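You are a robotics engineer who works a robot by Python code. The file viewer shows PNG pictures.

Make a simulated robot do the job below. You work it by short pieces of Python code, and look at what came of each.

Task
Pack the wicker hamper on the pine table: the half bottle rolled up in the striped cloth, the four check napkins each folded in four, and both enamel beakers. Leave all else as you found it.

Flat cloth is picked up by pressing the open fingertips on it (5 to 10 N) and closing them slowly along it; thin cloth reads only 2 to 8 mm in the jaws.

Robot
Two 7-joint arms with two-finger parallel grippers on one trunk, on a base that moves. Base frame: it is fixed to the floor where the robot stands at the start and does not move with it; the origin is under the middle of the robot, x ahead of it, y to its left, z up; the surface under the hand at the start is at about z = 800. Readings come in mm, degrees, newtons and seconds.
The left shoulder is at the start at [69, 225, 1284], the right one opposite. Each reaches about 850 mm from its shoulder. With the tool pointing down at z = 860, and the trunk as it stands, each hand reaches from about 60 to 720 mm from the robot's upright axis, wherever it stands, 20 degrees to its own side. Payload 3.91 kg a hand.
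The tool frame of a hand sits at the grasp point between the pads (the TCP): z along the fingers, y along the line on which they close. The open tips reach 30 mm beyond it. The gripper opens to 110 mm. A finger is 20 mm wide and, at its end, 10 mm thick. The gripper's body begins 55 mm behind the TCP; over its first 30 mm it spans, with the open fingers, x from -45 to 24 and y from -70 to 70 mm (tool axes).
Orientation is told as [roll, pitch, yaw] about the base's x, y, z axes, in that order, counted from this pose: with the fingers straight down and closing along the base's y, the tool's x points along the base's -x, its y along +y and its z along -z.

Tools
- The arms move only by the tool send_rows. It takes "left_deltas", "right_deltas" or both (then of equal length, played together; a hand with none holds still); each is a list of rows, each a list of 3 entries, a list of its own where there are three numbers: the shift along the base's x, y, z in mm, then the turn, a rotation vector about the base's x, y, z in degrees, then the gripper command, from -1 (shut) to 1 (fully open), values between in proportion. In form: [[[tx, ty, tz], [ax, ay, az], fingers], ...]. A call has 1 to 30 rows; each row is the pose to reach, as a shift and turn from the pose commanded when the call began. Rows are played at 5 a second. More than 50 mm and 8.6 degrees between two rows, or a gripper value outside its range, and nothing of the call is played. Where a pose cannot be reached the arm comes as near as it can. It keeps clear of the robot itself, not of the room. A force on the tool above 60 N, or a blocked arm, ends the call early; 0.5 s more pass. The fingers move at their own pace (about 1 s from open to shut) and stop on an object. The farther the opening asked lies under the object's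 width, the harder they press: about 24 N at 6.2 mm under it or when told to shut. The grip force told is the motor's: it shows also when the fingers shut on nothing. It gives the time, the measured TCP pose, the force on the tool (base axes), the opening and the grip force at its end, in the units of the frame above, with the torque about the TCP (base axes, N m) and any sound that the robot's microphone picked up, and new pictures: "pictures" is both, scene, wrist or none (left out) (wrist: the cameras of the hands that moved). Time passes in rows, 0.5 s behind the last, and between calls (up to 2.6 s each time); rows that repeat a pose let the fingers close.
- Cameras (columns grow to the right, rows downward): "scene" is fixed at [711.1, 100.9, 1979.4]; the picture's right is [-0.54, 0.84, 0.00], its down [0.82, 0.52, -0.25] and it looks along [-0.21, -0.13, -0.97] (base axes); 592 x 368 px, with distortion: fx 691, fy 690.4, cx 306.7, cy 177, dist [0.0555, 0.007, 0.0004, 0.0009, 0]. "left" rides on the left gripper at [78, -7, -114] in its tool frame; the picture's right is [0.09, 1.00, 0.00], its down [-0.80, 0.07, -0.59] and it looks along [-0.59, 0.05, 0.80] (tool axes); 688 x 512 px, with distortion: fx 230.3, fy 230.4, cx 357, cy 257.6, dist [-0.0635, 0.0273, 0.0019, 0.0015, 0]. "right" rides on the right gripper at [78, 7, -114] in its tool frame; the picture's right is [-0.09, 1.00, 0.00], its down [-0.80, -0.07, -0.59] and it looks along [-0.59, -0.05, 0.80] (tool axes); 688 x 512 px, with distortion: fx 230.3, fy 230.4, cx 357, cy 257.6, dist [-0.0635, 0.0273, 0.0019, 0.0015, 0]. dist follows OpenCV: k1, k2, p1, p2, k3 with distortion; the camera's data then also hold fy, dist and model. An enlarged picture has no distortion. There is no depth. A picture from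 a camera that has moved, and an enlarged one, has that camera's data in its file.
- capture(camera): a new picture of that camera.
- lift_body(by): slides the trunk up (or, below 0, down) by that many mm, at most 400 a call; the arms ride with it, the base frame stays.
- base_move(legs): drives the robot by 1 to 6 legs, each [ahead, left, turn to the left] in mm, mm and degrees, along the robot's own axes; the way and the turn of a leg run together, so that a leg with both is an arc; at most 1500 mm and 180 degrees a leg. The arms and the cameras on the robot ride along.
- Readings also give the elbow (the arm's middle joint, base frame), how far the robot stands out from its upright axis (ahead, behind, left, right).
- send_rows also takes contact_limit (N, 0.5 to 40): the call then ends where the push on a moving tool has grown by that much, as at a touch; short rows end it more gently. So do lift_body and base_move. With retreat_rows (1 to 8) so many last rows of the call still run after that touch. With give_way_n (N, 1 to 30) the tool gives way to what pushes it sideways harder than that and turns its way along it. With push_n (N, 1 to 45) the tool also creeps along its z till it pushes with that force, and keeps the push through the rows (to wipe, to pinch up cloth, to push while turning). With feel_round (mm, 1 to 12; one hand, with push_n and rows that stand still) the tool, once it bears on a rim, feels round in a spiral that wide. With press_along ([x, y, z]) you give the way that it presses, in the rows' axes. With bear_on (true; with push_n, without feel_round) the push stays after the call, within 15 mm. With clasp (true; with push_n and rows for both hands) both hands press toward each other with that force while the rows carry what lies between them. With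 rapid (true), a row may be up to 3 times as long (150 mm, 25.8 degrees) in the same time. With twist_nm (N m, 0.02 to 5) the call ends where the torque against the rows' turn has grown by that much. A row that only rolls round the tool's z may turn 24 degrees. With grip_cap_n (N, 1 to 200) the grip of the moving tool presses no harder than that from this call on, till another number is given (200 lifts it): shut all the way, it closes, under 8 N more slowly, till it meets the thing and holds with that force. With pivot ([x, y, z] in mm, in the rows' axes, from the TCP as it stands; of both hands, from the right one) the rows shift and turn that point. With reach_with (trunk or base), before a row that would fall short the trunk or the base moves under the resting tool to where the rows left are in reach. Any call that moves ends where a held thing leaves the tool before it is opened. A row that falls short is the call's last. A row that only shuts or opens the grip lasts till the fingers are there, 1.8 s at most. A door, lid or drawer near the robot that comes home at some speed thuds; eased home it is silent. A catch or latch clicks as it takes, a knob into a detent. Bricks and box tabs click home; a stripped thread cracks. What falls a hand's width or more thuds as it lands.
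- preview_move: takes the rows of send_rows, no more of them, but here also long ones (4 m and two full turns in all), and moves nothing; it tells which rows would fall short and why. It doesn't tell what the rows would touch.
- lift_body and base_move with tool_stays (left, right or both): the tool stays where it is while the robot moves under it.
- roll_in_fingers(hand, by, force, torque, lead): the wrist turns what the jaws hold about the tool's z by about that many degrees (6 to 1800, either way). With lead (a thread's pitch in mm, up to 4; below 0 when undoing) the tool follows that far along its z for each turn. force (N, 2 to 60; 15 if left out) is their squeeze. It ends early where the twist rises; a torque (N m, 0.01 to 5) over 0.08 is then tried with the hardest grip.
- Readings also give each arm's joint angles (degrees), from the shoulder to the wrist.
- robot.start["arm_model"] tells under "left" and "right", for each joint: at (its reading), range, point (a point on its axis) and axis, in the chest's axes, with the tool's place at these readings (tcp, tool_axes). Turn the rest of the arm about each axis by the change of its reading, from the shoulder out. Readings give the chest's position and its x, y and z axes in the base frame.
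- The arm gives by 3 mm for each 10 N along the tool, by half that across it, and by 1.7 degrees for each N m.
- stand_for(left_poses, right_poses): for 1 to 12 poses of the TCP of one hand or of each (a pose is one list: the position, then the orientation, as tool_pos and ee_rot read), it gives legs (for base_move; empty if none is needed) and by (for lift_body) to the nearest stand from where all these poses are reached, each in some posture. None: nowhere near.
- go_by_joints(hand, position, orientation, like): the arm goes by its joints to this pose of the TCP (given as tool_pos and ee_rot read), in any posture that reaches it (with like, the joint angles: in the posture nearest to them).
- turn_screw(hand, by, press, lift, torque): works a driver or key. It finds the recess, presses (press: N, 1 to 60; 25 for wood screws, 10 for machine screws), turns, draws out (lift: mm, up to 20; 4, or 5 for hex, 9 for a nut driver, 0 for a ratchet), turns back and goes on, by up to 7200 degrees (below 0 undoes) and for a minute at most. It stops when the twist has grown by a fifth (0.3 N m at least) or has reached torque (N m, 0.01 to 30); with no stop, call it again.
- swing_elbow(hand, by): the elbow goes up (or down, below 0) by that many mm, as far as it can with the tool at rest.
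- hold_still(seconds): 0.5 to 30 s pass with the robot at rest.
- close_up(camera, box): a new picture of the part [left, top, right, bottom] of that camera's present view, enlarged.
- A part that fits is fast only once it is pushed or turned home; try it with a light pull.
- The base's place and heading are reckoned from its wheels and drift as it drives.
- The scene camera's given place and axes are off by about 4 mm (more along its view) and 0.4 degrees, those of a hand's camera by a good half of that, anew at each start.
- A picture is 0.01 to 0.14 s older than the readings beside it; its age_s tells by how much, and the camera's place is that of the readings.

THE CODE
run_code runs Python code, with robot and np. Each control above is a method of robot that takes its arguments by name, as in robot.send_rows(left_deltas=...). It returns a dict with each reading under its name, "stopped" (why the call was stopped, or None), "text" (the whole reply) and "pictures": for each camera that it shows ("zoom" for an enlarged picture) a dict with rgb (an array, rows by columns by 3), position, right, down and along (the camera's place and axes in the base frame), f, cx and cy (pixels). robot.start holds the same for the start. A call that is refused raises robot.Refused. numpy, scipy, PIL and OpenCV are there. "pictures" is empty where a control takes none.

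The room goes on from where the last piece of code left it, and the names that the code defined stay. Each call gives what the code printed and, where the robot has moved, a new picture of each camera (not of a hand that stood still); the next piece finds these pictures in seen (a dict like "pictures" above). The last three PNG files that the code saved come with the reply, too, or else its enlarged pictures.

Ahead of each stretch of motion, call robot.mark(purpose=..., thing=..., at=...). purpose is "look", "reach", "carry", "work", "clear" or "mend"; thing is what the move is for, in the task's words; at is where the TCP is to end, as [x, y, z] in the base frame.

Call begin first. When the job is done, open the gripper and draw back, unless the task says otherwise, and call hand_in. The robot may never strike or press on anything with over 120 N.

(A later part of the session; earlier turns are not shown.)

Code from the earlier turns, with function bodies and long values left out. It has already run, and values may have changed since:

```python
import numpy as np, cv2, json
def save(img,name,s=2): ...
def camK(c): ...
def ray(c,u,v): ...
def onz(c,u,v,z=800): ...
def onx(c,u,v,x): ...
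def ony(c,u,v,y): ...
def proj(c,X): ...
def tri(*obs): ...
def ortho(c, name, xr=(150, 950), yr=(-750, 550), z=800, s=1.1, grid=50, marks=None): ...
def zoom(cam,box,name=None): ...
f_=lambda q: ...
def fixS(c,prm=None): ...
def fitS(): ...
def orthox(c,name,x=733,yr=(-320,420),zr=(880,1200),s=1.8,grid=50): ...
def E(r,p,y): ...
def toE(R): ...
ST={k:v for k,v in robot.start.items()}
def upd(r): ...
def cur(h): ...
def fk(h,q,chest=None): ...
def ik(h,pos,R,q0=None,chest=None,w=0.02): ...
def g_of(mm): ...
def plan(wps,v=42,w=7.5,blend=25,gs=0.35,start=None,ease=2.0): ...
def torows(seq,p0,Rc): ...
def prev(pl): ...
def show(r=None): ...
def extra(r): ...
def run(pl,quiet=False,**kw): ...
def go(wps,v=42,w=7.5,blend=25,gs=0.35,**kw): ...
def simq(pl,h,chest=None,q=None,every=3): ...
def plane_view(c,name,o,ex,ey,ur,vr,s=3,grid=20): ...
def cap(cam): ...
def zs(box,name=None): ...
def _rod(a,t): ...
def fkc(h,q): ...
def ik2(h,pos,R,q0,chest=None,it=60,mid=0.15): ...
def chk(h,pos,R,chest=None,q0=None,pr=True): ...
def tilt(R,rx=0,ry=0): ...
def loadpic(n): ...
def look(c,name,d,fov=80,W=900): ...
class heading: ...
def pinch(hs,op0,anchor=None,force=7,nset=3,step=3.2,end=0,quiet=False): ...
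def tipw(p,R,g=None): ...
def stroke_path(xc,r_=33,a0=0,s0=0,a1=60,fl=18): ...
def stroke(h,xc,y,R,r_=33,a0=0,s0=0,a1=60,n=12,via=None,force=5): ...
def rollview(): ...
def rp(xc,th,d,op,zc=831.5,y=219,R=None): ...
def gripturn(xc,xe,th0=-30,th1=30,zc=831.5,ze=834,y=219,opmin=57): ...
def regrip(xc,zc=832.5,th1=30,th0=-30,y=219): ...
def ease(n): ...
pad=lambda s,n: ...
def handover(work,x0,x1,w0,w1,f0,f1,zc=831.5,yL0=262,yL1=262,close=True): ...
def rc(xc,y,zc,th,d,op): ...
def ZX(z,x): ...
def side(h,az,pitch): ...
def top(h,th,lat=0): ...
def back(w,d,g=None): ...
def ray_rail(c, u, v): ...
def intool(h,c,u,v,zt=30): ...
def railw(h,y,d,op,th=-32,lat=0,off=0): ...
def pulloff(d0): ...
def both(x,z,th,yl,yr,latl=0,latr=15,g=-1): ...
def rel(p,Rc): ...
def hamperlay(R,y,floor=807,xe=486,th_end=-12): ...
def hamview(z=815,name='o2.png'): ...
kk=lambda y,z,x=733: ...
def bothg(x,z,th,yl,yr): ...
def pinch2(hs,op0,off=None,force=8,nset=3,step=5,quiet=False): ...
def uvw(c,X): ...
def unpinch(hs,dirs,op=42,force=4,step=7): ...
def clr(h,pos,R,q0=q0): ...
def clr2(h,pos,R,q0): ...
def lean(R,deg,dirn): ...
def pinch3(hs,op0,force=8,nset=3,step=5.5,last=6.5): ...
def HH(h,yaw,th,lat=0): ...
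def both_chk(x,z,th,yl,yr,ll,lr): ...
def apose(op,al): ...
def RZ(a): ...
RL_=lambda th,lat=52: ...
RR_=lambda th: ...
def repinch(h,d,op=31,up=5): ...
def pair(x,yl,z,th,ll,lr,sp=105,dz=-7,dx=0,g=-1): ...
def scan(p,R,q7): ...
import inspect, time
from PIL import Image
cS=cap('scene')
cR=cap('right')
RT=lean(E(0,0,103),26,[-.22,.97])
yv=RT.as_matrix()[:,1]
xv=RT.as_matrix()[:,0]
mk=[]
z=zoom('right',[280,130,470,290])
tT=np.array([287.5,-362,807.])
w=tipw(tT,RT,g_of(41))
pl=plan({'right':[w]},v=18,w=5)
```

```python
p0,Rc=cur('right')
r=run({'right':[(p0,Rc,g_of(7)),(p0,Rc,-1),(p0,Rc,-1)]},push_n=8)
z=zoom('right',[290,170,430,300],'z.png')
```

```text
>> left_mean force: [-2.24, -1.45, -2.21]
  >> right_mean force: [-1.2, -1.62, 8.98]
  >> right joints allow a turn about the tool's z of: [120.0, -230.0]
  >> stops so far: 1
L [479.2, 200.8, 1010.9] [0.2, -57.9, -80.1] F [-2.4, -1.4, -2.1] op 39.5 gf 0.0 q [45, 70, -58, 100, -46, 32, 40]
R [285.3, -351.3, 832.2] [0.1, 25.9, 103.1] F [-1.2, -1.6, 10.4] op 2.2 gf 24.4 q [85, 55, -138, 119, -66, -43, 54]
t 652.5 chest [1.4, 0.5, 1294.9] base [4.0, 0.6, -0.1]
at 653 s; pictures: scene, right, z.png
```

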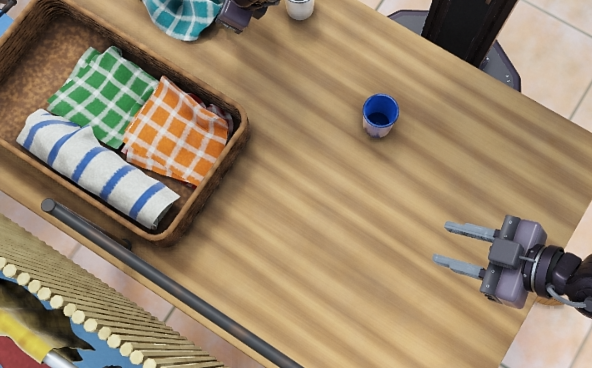

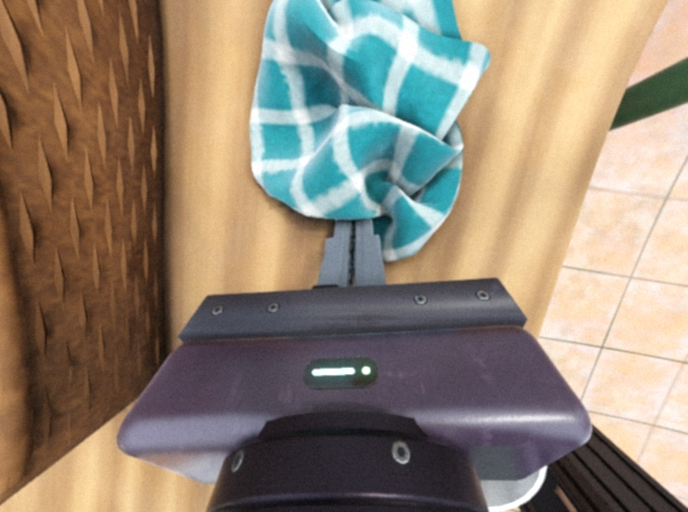

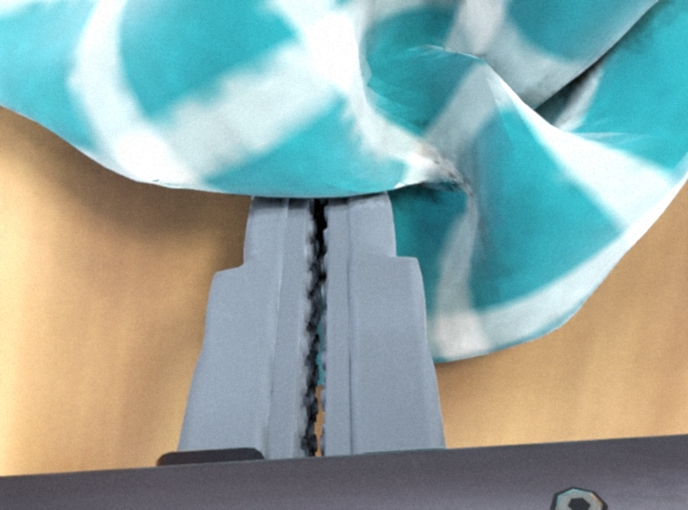

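```python
def simc(pl,h='right',every=2):
    q=np.array(ST[h+'_joint angles'])
    for i,(p,R,g) in enumerate(pl[h]):
        q,s=clr2(h,p,R,q)
        if i%every==0 or i==len(pl[h])-1: print(i,p.round(0),s)
wp=[tipw([293,-350,850],RT,-1),
    tipw([335,-322,990],lean(E(0,0,100),24,[-.35,.9]),-1),
    tipw([385,-240,1140],HH('right',95,-22,-8),-1),
    tipw([430,-120,1215],HH('right',90,-30,5),-1),
    tipw([540,-20,1195],HH('right',90,-28,12),-1)]
pl=plan({'right':wp},v=34,w=6,blend=30)
simc(pl)
r=prev(pl)
```

```text
0 [ 287. -347.  846.] q [  86.   55. -137.  120.  -69.  -42.   56.] err 0 0.0 elbow [ 248. -462. 1270.] wrist [ 269. -266. 1017.] post 181
2 [ 299. -332.  908.] q [  95.   57. -133.  129.  -80.  -35.   64.] err 0 0.0 elbow [ 245. -466. 1298.] wrist [ 279. -253. 1079.] post 177
4 [ 317. -319.  971.] q [ 112.   55. -136.  136.  -83.  -24.   68.] err 0 0.0 elbow [ 242. -462. 1350.] wrist [ 292. -244. 1143.] post 176
6 [ 335. -302. 1032.] q [ 128.   54. -137.  140.  -83.  -12.   70.] err 0 0.0 elbow [ 223. -459. 1398.] wrist [ 302. -235. 1207.] post 166
8 [ 351. -275. 1090.] q [ 139.   56. -131.  143.  -83.   -1.   72.] err 0 0.1 elbow [ 197. -462. 1423.] wrist [ 304. -225. 1267.] post 145
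10 [ 368. -244. 1146.] q [ 145.   57. -124.  143.  -83.    7.   75.] err 0 0.1 elbow [ 178. -464. 1437.] wrist [ 304. -212. 1322.] post 129
12 [ 387. -201. 1190.] q [ 148.   53. -117.  140.  -79.   13.   80.] err 0 0.0 elbow [ 179. -451. 1456.] wrist [ 309. -188. 1363.] post 135
14 [ 407. -148. 1223.] q [ 147.   47. -112.  135.  -74.   14.   85.] err 0 0.0 elbow [ 191. -430. 1475.] wrist [ 318. -155. 1391.] post 156
16 [ 442. -100. 1235.] q [ 143.   40. -110.  127.  -69.   12.   87.] err 0 0.0 elbow [ 218. -401. 1485.] wrist [ 350. -122. 1399.] post 193
18 [ 492.  -56. 1227.] q [ 137.   32. -112.  115.  -63.   10.   83.] err 0 0.0 elbow [ 254. -365. 1484.] wrist [ 402.  -89. 1391.] post 233
20 [ 526.  -26. 1221.] q [ 133.   26. -112.  106.  -59.   11.   81.] err 0 0.0 elbow [ 276. -337. 1479.] wrist [ 439.  -66. 1385.] post 255
every row is in reach
at 653 s; pictures: scene
```

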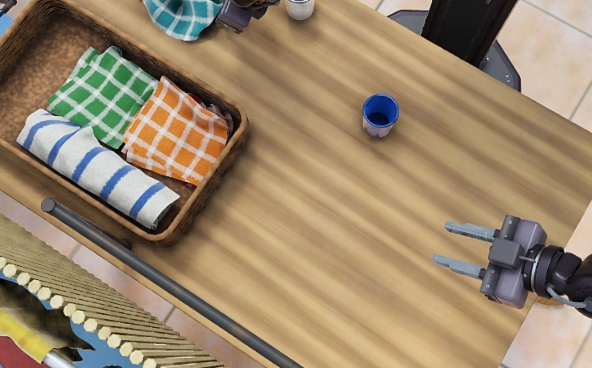

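```python
wp=[tipw([294,-348,850],RT,-1),
    tipw([340,-312,990],lean(E(0,0,100),24,[-.1,.9]),-1),
    tipw([385,-225,1130],HH('right',95,-8,-14),-1),
    tipw([430,-112,1205],HH('right',90,-22,0),-1),
    tipw([540,-20,1195],HH('right',90,-28,12),-1)]
pl=plan({'right':wp},v=34,w=6,blend=30)
simc(pl)
r=prev(pl)
```

```text
0 [ 287. -347.  845.] q [  86.   55. -137.  120.  -69.  -41.   56.] err 0 0.0 elbow [ 249. -461. 1270.] wrist [ 269. -266. 1016.] post 182
2 [ 301. -329.  904.] q [  94.   55. -132.  127.  -81.  -33.   64.] err 0 0.0 elbow [ 253. -459. 1297.] wrist [ 285. -248. 1076.] post 184
4 [ 321. -313.  964.] q [ 110.   51. -135.  132.  -83.  -19.   68.] err 0 0.0 elbow [ 262. -445. 1351.] wrist [ 308. -235. 1137.] post 195
6 [ 340. -294. 1023.] q [ 123.   47. -135.  134.  -83.   -4.   70.] err 0 0.0 elbow [ 256. -431. 1403.] wrist [ 329. -220. 1197.] post 199
8 [ 357. -265. 1078.] q [ 133.   45. -131.  134.  -83.    8.   71.] err 0 0.0 elbow [ 241. -422. 1439.] wrist [ 341. -201. 1256.] post 196
10 [ 373. -233. 1131.] q [ 140.   42. -125.  132.  -83.   18.   73.] err 0 0.0 elbow [ 226. -413. 1466.] wrist [ 350. -181. 1313.] post 192
12 [ 390. -191. 1176.] q [ 143.   40. -118.  129.  -82.   23.   77.] err 0 0.0 elbow [ 219. -403. 1482.] wrist [ 353. -157. 1359.] post 193
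14 [ 409. -141. 1211.] q [ 144.   38. -113.  127.  -78.   22.   83.] err 0 0.0 elbow [ 219. -392. 1492.] wrist [ 351. -129. 1392.] post 200
16 [ 442.  -95. 1229.] q [ 142.   34. -110.  121.  -72.   18.   86.] err 0 0.0 elbow [ 233. -375. 1495.] wrist [ 368. -103. 1403.] post 218
18 [ 491.  -54. 1225.] q [ 136.   29. -111.  112.  -65.   13.   83.] err 0 0.0 elbow [ 259. -354. 1487.] wrist [ 409.  -81. 1394.] post 241
20 [ 526.  -26. 1221.] q [ 132.   26. -112.  106.  -60.   11.   81.] err 0 0.0 elbow [ 277. -338. 1478.] wrist [ 439.  -66. 1385.] post 255
every row is in reach
at 653 s; pictures: scene
```

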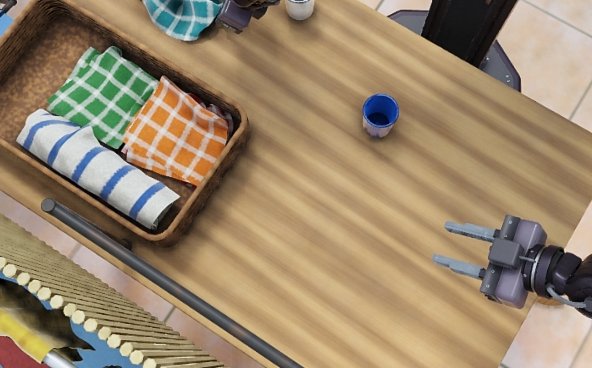

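```python
robot.mark(purpose='carry',thing='teal check napkin, lifted by its corner to hang free',at=list(map(float,wp[-1][0].round(0))))
r=run(pl)
cS=cap('scene');cR=cap('right');cL=cap('left')
Image.fromarray(cL['rgb'][::-1,::-1]).resize((1376,1024),Image.LANCZOS).save('l.png')
zS=zs([190,100,440,300],'z.png')
```

```text
>> right joints allow a turn about the tool's z of: [100.0, -270.0]
  >> stops so far: 1
L [479.6, 200.5, 1010.6] [0.1, -57.8, -80.0] F [-2.5, 2.2, -0.7] op 39.5 gf 0.2 q [46, 71, -60, 101, -45, 32, 41]
R [527.3, -26.3, 1216.3] [-28.2, -10.8, 95.6] F [0.5, 1.6, -0.4] op 2.0 gf 23.9 q [136, 25, -116, 107, -55, 12, 83]
t 657.5 chest [2.7, 0.1, 1295.6] base [3.9, 0.6, -0.1]
at 659 s; pictures: scene, right, l.png, z.png
```

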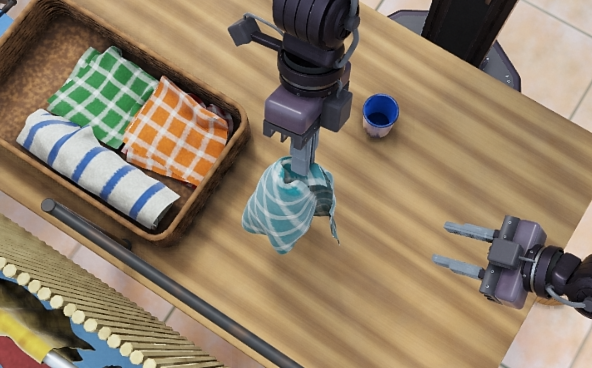

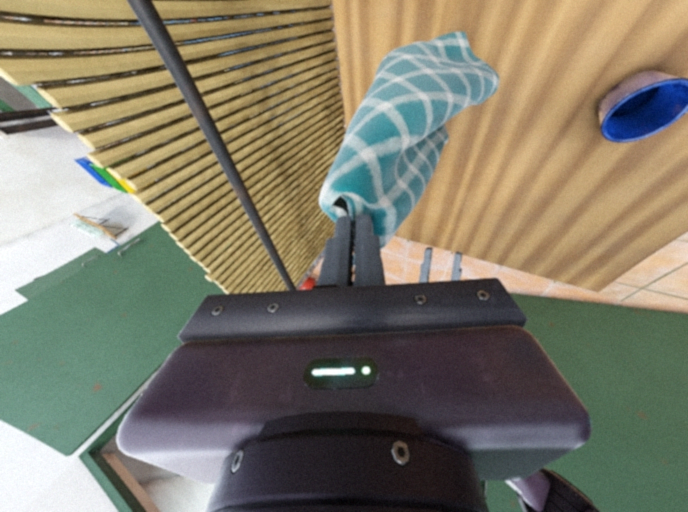

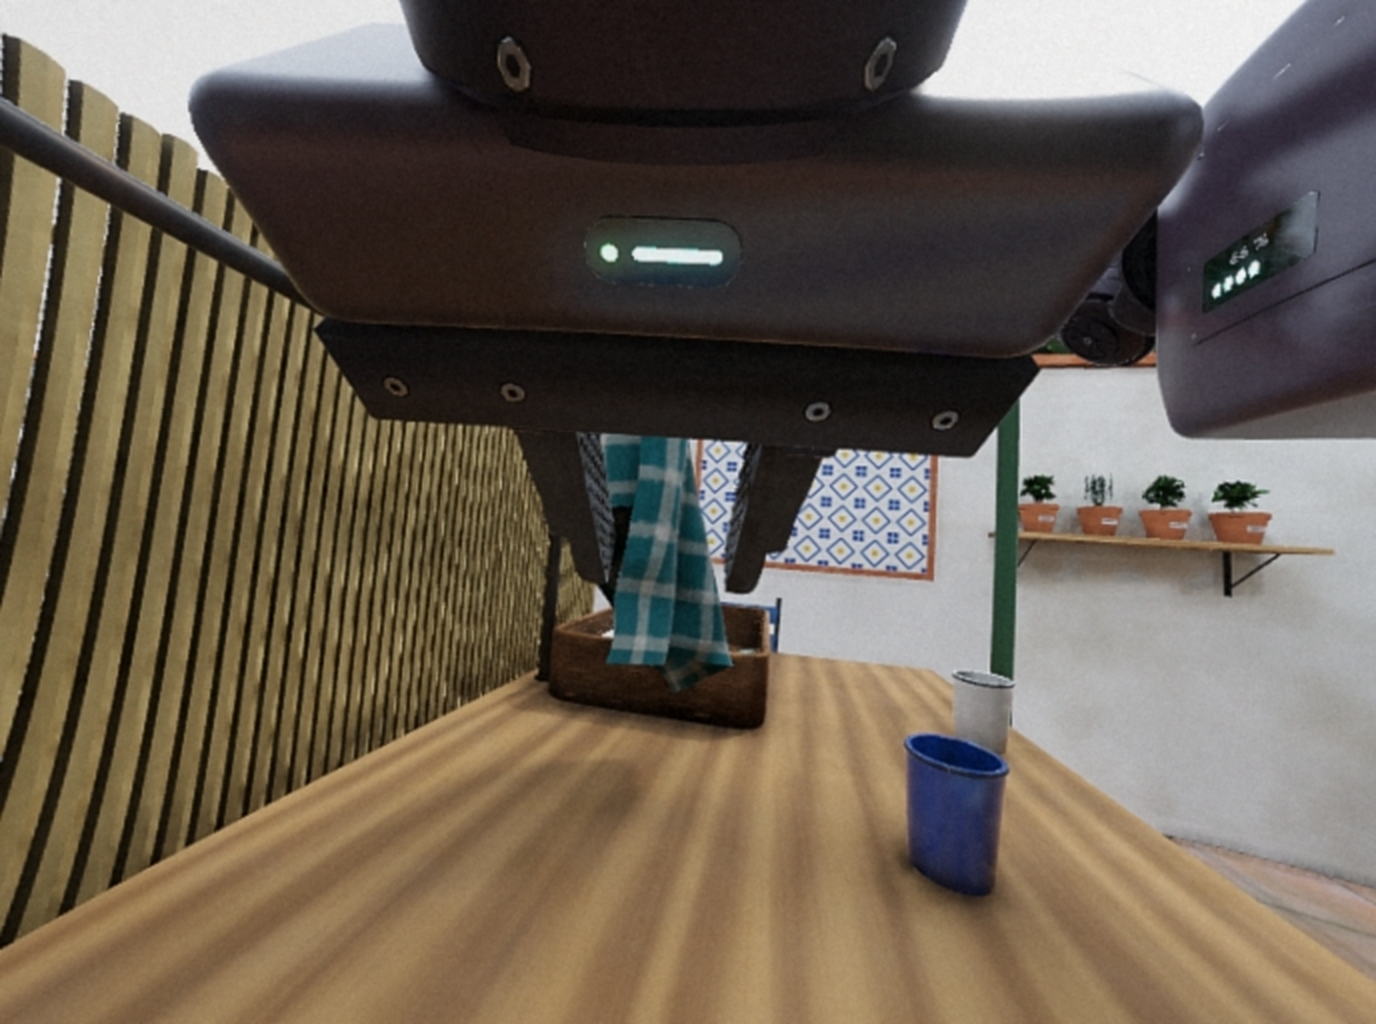

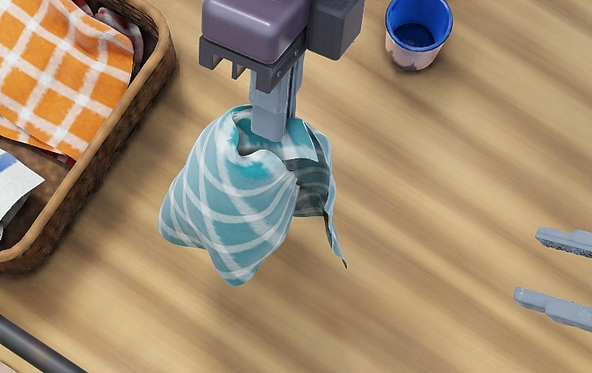

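```python
zS=zs([225,135,365,265]);Image.fromarray(zS['rgb']).resize((zS['rgb'].shape[1]*2,zS['rgb'].shape[0]*2),Image.LANCZOS).save('z.png')
zR=zoom('right',[290,10,540,270]);Image.fromarray(zR['rgb']).resize((zR['rgb'].shape[1]*2,zR['rgb'].shape[0]*2),Image.LANCZOS).save('r.png')
zL=zoom('left',[290,150,420,310]);a=(255*(zL['rgb']/255.)**0.65).astype(np.uint8);Image.fromarray(a[::-1,::-1]).resize((a.shape[1]*2,a.shape[0]*2),Image.LANCZOS).save('l.png')
print(zS['rgb'].shape,zR['rgb'].shape,zL['rgb'].shape)
```

```text
(373, 592, 3) (510, 688, 3) (510, 688, 3)
at 661 s; pictures: z.png, r.png, l.png
```

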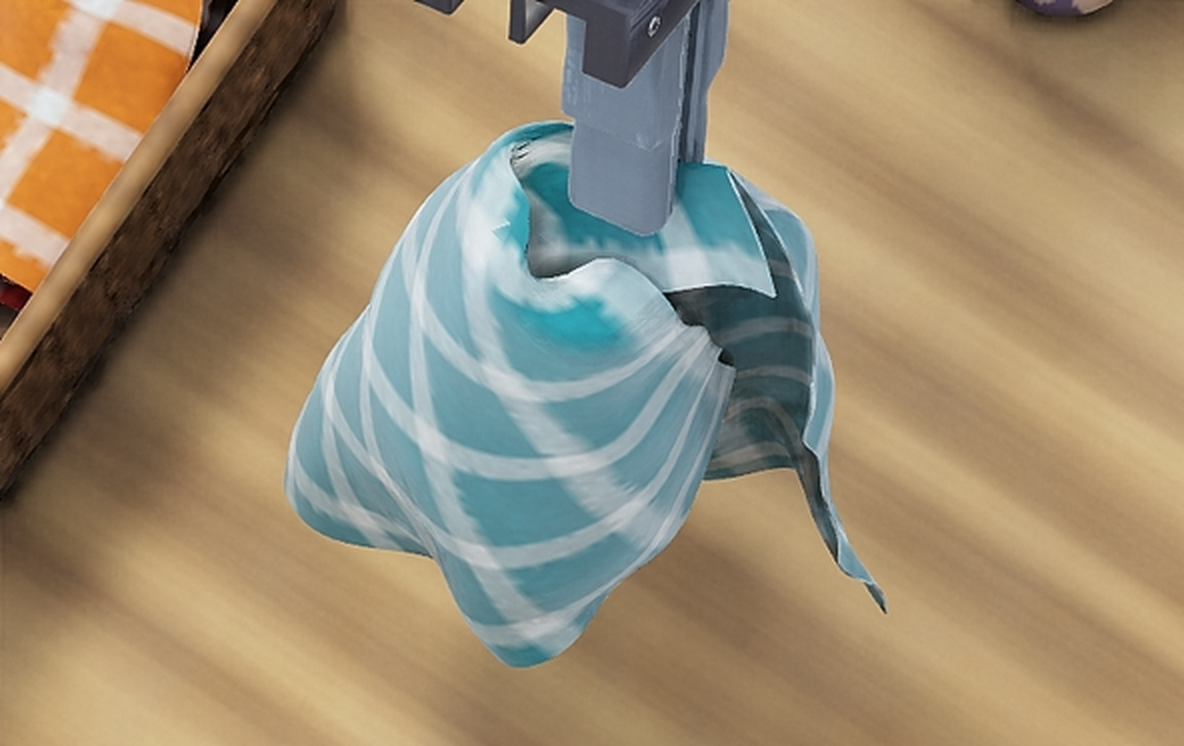

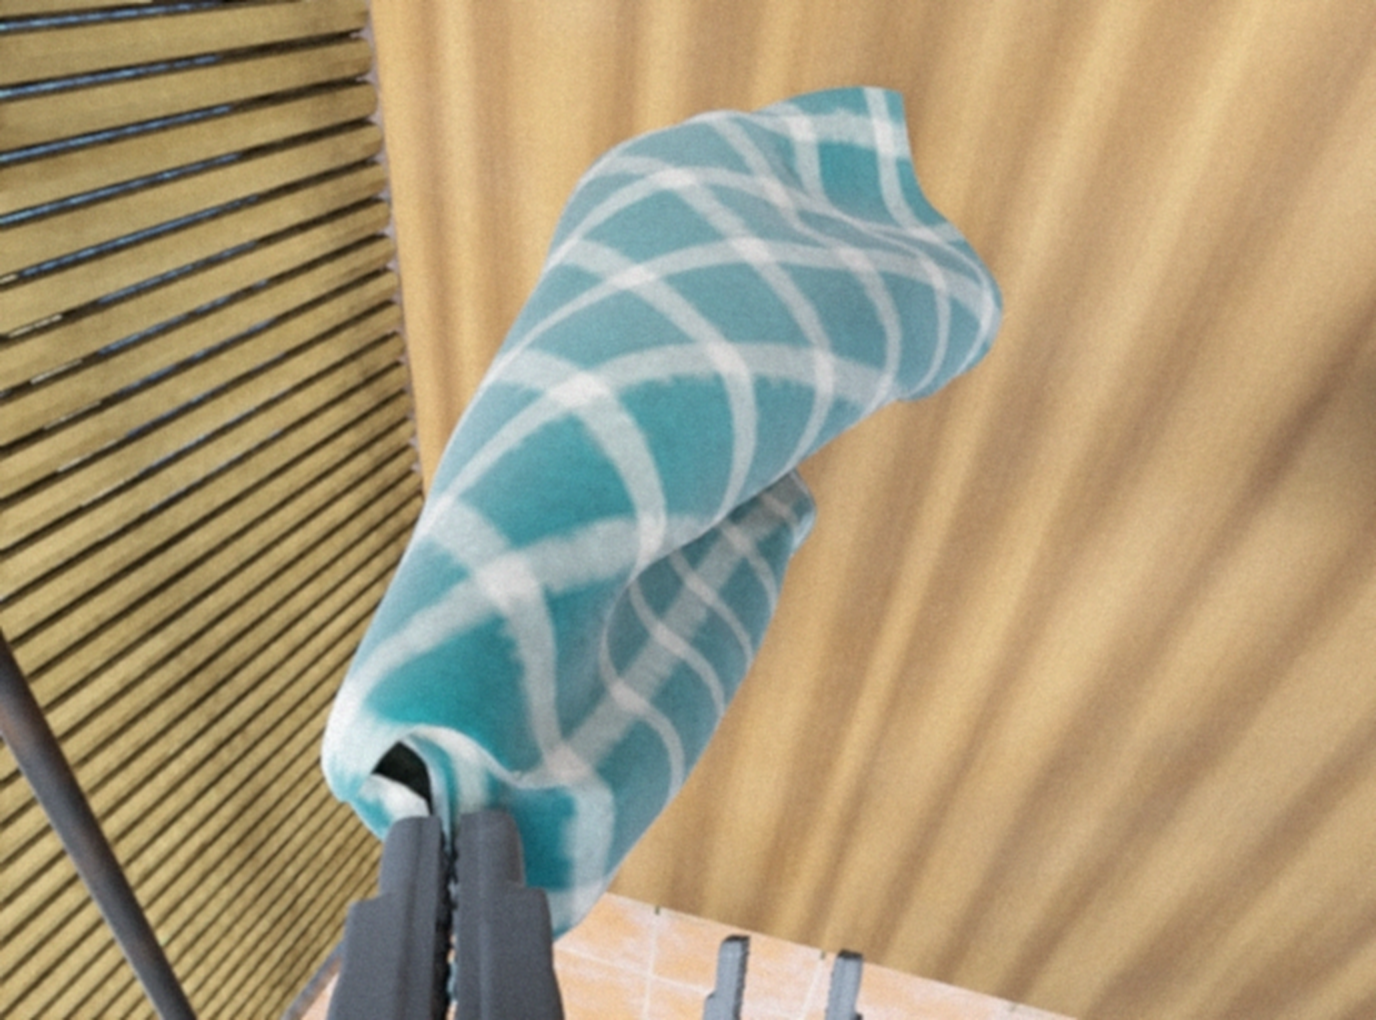

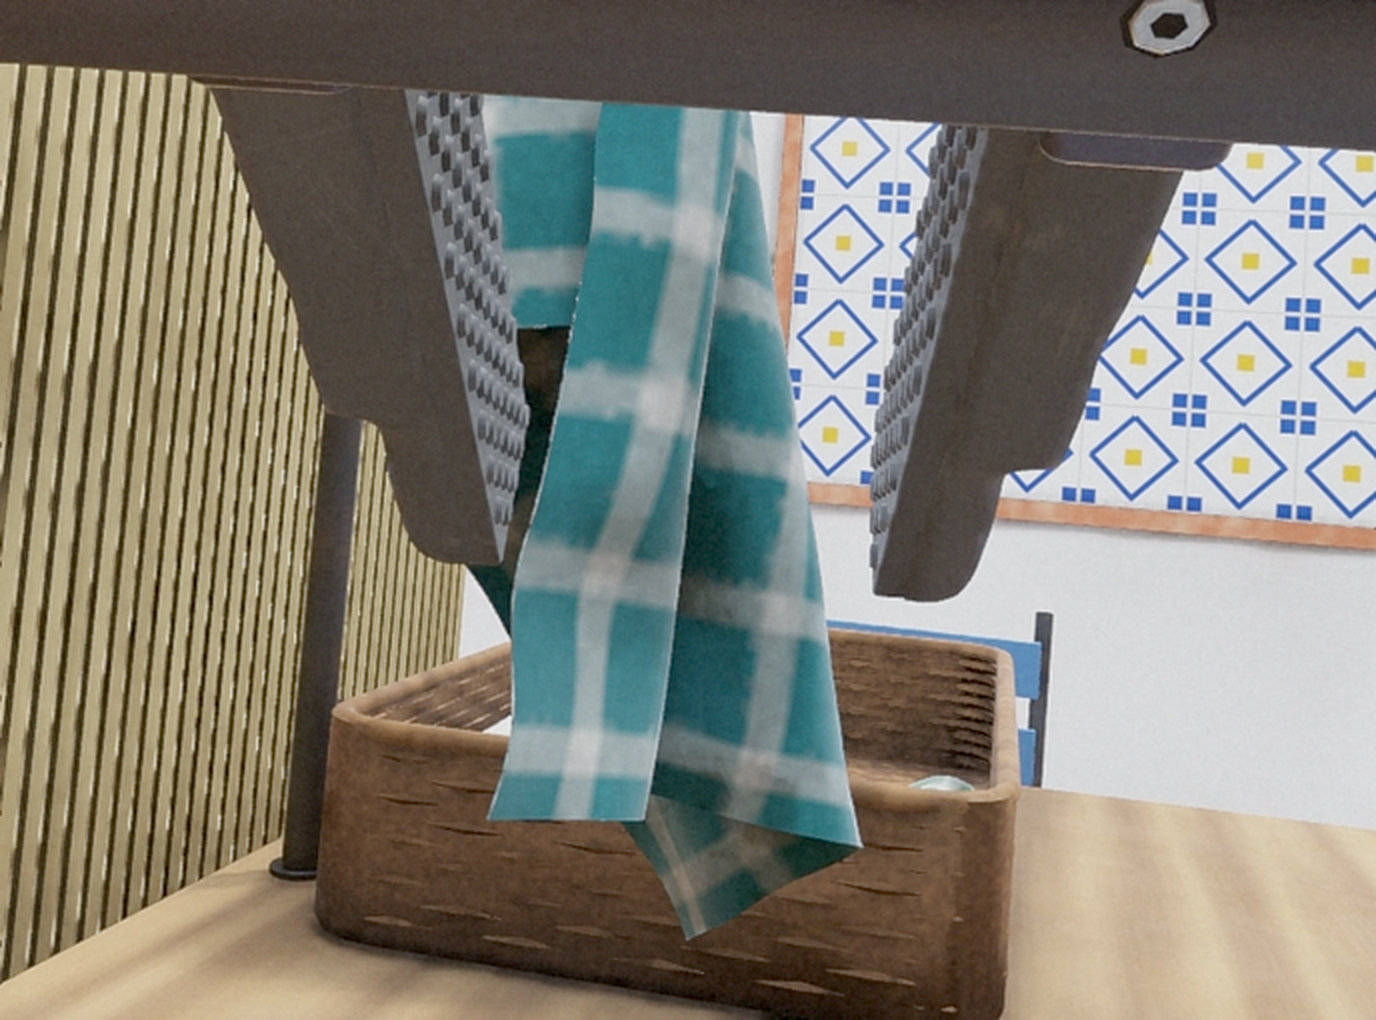

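```python
def LU(u,v): return (zL,687-u/2,509-v/2)
T4,e=tri((zS,886/2,612/2),LU(488,820));print('T4',T4.round(0),e)
T3,e=tri((zR,902/2,92/2),LU(690,940));print('T3',T3.round(0),e)
for u in (520,570):
    X,e=tri((zS,730/2,365/2),LU(u,328));print('T2?',X.round(0),e)
X,e=tri((zS,810/2,445/2),LU(645,820));print('bottom fold1',X.round(0),e)
X,e=tri((zS,790/2,470/2),LU(862,848));print('bottom fold2',X.round(0),e)
X,e=tri((zS,522/2,666/2),(zR,620/2,150/2));print('lobe',X.round(0),e)
z1=zs([268,150,328,205]);Image.fromarray(z1['rgb']).resize((1184,746),Image.LANCZOS).save('z.png')
z2=zoom('right',[305,175,405,250]);Image.fromarray(z2['rgb']).resize((1376,1020),Image.LANCZOS).save('r.png')
```

```text
T4 [547.  55. 927.] [2.5, 2.5]
T3 [532. -92. 860.] [1.8, 1.8]
T2? [5.490e+02 1.000e+00 1.033e+03] [15.2, 15.2]
T2? [ 544.   -2. 1033.] [9.2, 9.2]
bottom fold1 [521.  14. 921.] [0.5, 0.5]
bottom fold2 [501.   8. 914.] [27.4, 27.4]
lobe [621. -54. 855.] [30.1, 30.1]
at 661 s; pictures: z.png, r.png
```

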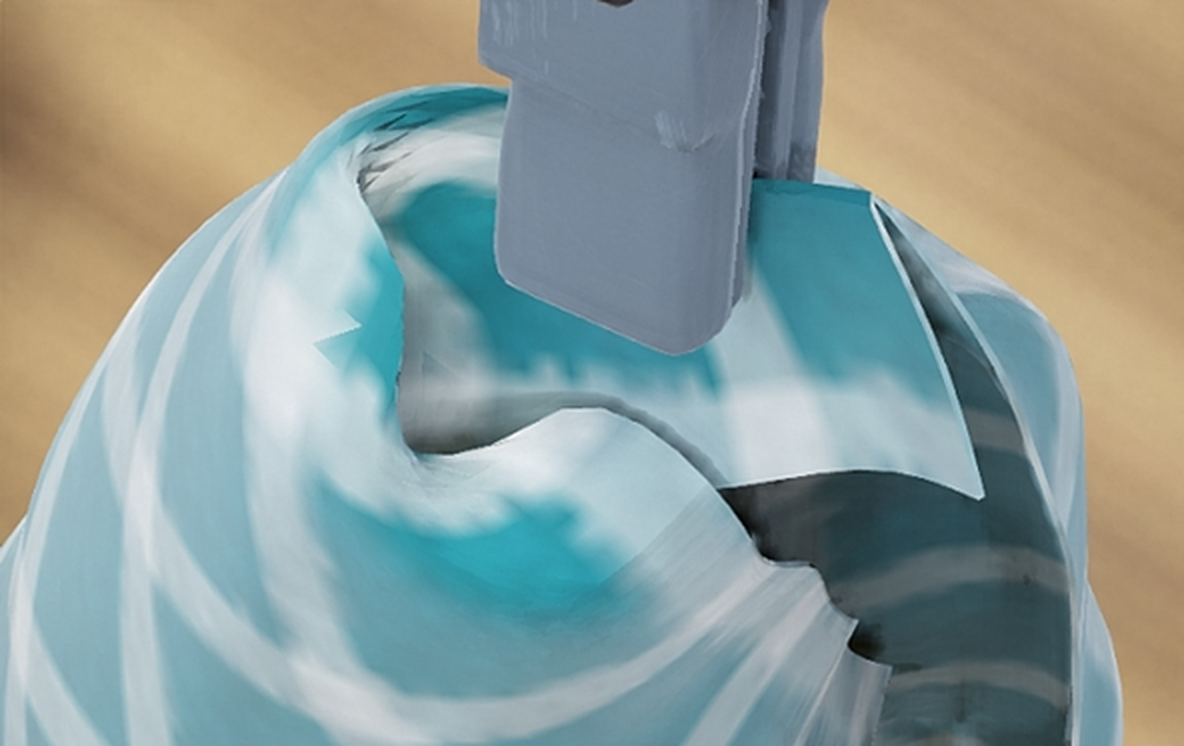

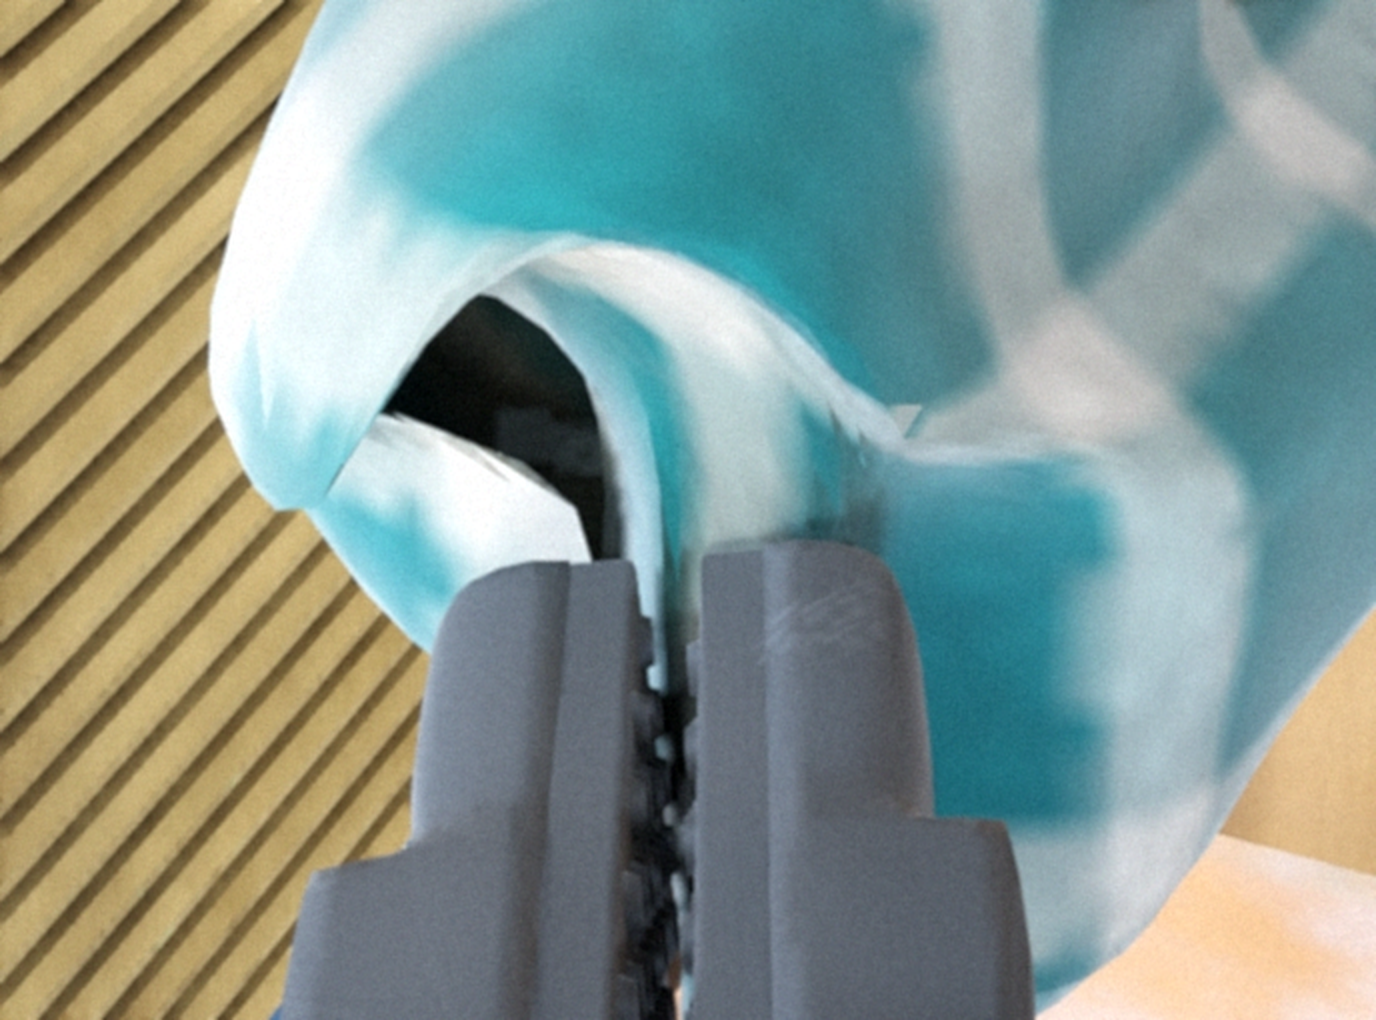

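```python
for a,th,lat in[(32,-20,32),(35,-15,40),(35,-25,35),(30,-5,40)]:
    R1=RZ(a)*HH('right',90,th,lat)
    w=tipw([525,-30,1200],R1,-1)
    pl=plan({'right':[w]},v=30,w=6)
    print(a,th,lat,'z',R1.as_matrix()[:,2].round(2),'x',R1.as_matrix()[:,0].round(2),'y',R1.as_matrix()[:,1].round(2))
    simc(pl,every=20);r=prev(pl)
```

```text
32 -20 32 z [-0.03  0.6  -0.8 ] x [ 0.6  -0.62 -0.5 ] y [-0.8  -0.5  -0.34]
0 [ 527.  -28. 1217.] q [ 136.   26. -117.  107.  -54.   14.   80.] err 0 0.0 elbow [ 269. -339. 1488.] wrist [ 445.  -73. 1382.] post 252
8 [ 526.  -48. 1224.] q [ 129.   35. -121.   93.  -39.   49.   42.] err 0 0.0 elbow [ 274. -383. 1447.] wrist [ 533. -163. 1375.] post 232
every row is in reach
35 -15 40 z [-0.21  0.64 -0.74] x [ 0.58 -0.53 -0.62] y [-0.79 -0.55 -0.26]
0 [ 527.  -27. 1217.] q [ 135.   26. -117.  106.  -54.   14.   80.] err 0 0.0 elbow [ 270. -338. 1488.] wrist [ 445.  -73. 1382.] post 252
10 [ 531.  -49. 1222.] q [ 125.   32. -122.   84.  -38.   62.   39.] err 0 0.0 elbow [ 292. -365. 1438.] wrist [ 570. -171. 1363.] post 246
every row is in reach
35 -25 35 z [-0.05  0.67 -0.74] x [ 0.67 -0.53 -0.52] y [-0.74 -0.52 -0.42]
0 [ 527.  -27. 1217.] q [ 136.   26. -117.  107.  -54.   13.   80.] err 0 0.0 elbow [ 269. -339. 1488.] wrist [ 444.  -73. 1381.] post 252
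9 [ 526.  -50. 1222.] q [ 127.   38. -121.   94.  -34.   49.   38.] err 0 0.0 elbow [ 272. -396. 1435.] wrist [ 535. -177. 1363.] post 225
every row is in reach
30 -5 40 z [-0.26  0.59 -0.76] x [ 0.43 -0.64 -0.64] y [-0.86 -0.5  -0.09]
0 [ 528.  -27. 1217.] q [ 135.   26. -117.  106.  -54.   14.   81.] err 0 0.0 elbow [ 270. -337. 1488.] wrist [ 446.  -72. 1382.] post 253
10 [ 533.  -48. 1223.] q [ 125.   27. -124.   79.  -43.   67.   45.] err 0 0.0 elbow [ 301. -342. 1445.] wrist [ 583. -160. 1368.] post 258
every row is in reach
at 661 s; pictures: scene
```

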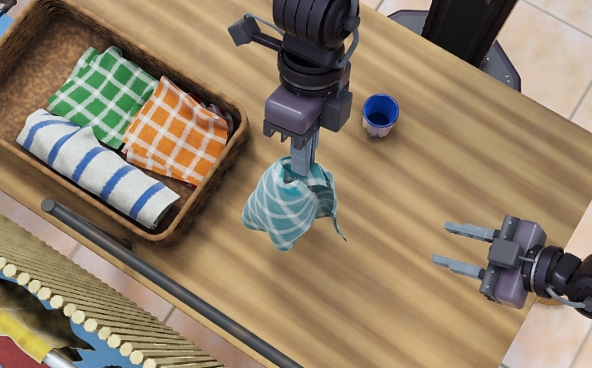

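```python
R1=RZ(35)*HH('right',90,-15,40)
w=tipw([530,-25,1205],R1,-1)
robot.mark(purpose='work',thing='turn the hanging teal napkin so its corner faces the left hand',at=list(map(float,w[0].round(0))))
r=go({'right':[w]},v=30,w=6)
def look3(sb=[215,120,375,280],lb=[290,150,420,310],rb=[290,10,540,270]):
    global zS,zR,zL
    zS=zs(sb);Image.fromarray(zS['rgb']).resize((zS['rgb'].shape[1]*2,zS['rgb'].shape[0]*2),Image.LANCZOS).save('z.png')
    zR=zoom('right',rb);Image.fromarray(zR['rgb']).resize((zR['rgb'].shape[1]*2,zR['rgb'].shape[0]*2),Image.LANCZOS).save('r.png')
    zL=zoom('left',lb);a=(255*(zL['rgb']/255.)**0.65).astype(np.uint8);Image.fromarray(a[::-1,::-1]).resize((a.shape[1]*2,a.shape[0]*2),Image.LANCZOS).save('l.png')
```

```text
>> right joints allow a turn about the tool's z of: [160.0, -240.0]
  >> stops so far: 1
L [479.6, 200.4, 1010.8] [0.1, -57.8, -80.1] F [-0.8, -0.2, -0.4] op 39.5 gf 0.0 q [46, 71, -60, 101, -45, 32, 41]
R [536.2, -45.1, 1227.9] [-19.3, -38.0, 137.1] F [-1.3, 1.3, 0.6] op 2.0 gf 24.2 q [125, 31, -121, 83, -39, 62, 39]
t 663.9 chest [3.2, -0.1, 1295.0] base [3.9, 0.6, -0.1]
at 664 s; pictures: scene, right
```

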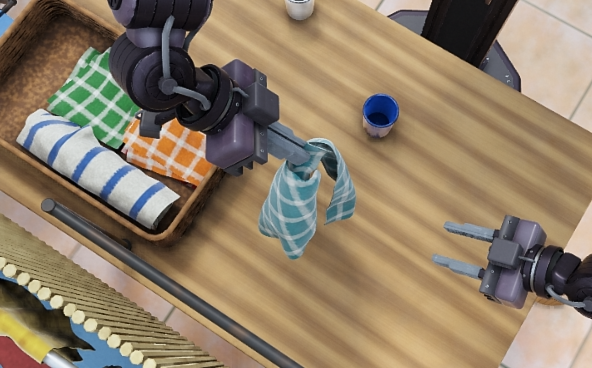

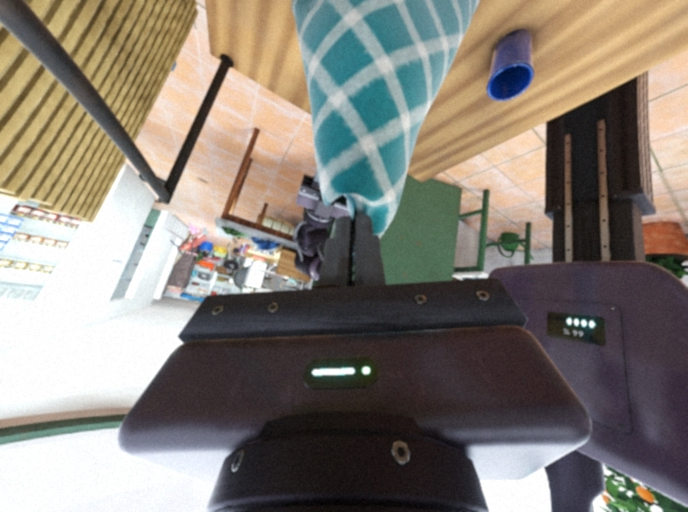

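```python
look3(rb=[230,0,560,270])
```

```text
at 666 s; pictures: z.png, r.png, l.png
```

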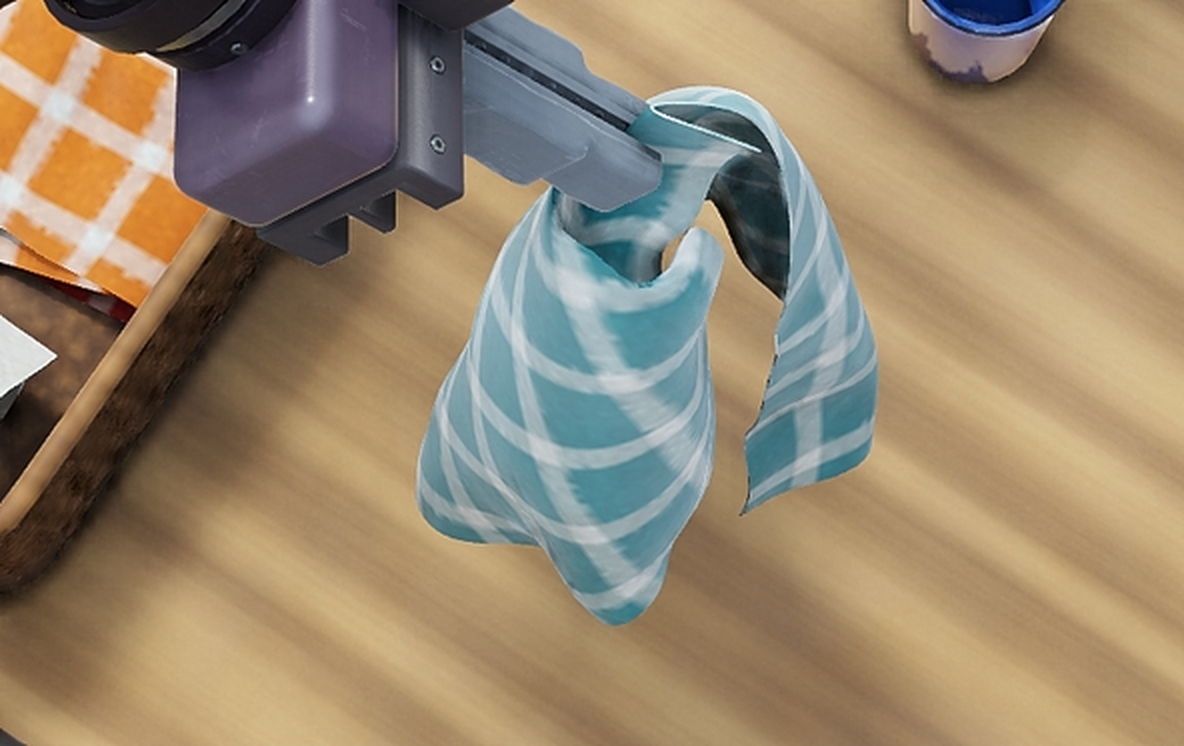

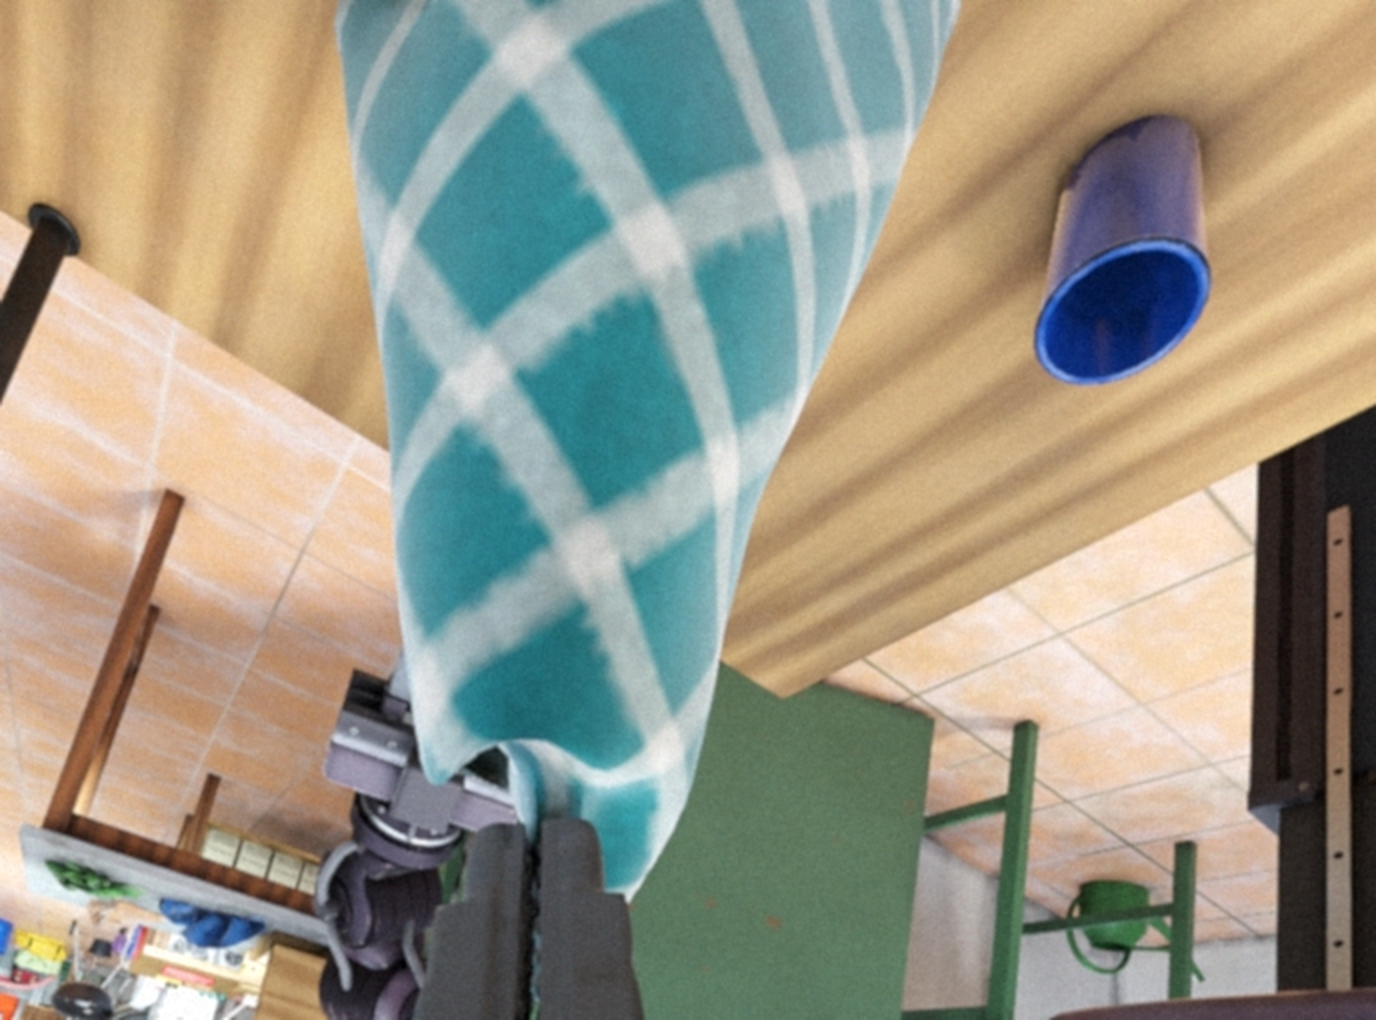

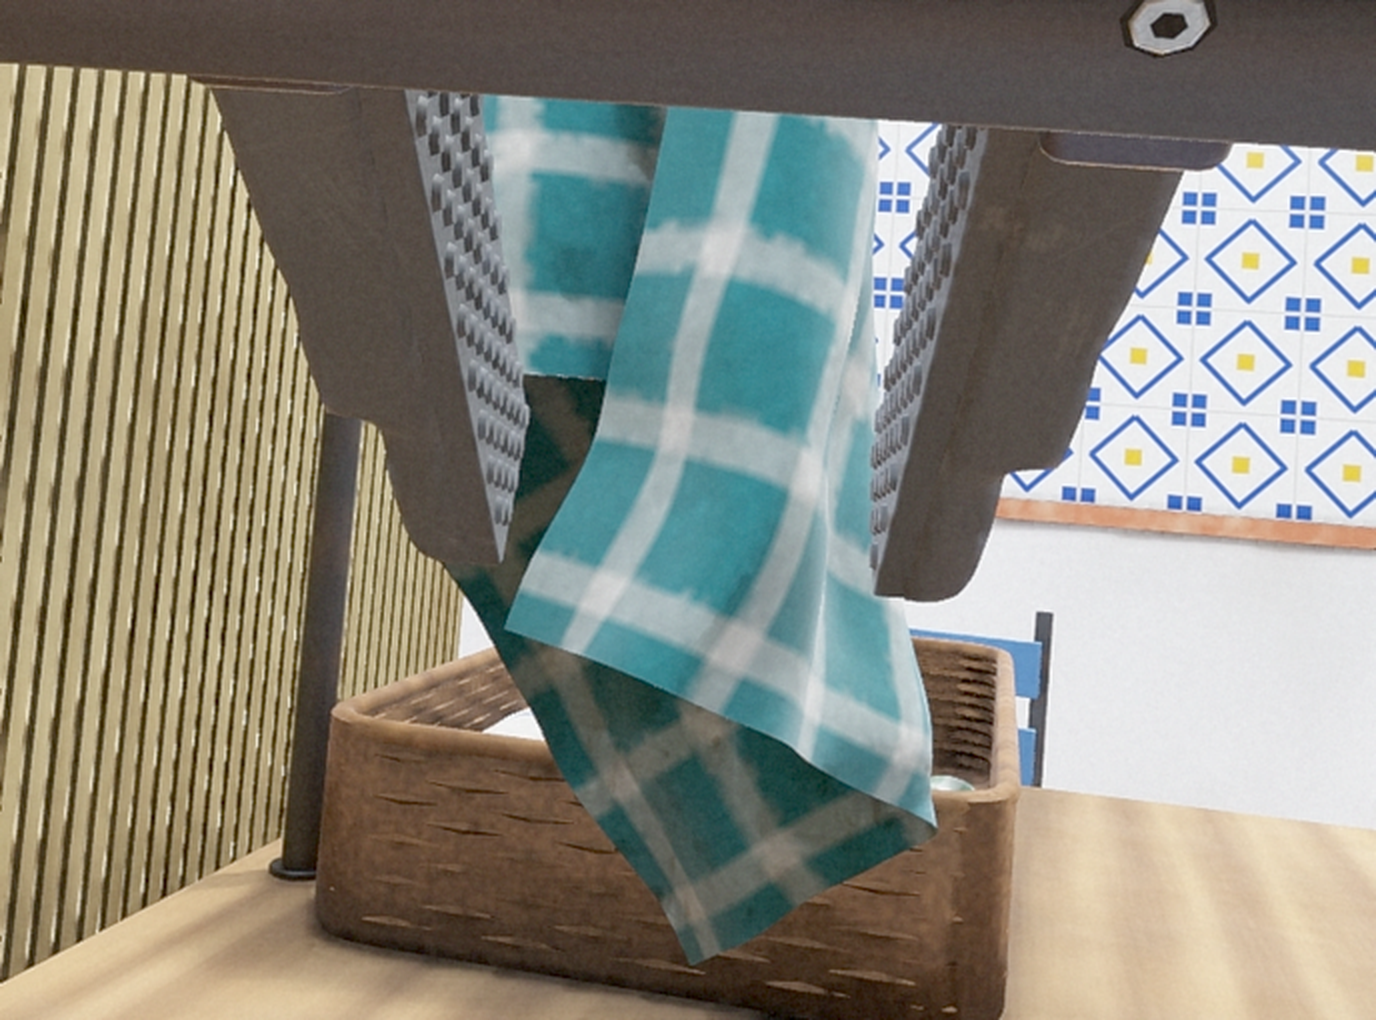

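```python
X,e=tri((zS,742/2,515/2),LU(505,628));print('T4',X.round(0),e)
X,e=tri((zS,868/2,462/2),LU(800,752));print('bend',X.round(0),e)
look3(rb=[230,0,560,270])
z1=zs([275,130,345,200]);Image.fromarray(z1['rgb']).resize((1184,746),Image.LANCZOS).save('r.png')
```

```text
T4 [555.  24. 961.] [0.5, 0.5]
bend [500.  45. 943.] [15.8, 15.8]
at 666 s; pictures: z.png, l.png, r.png
```

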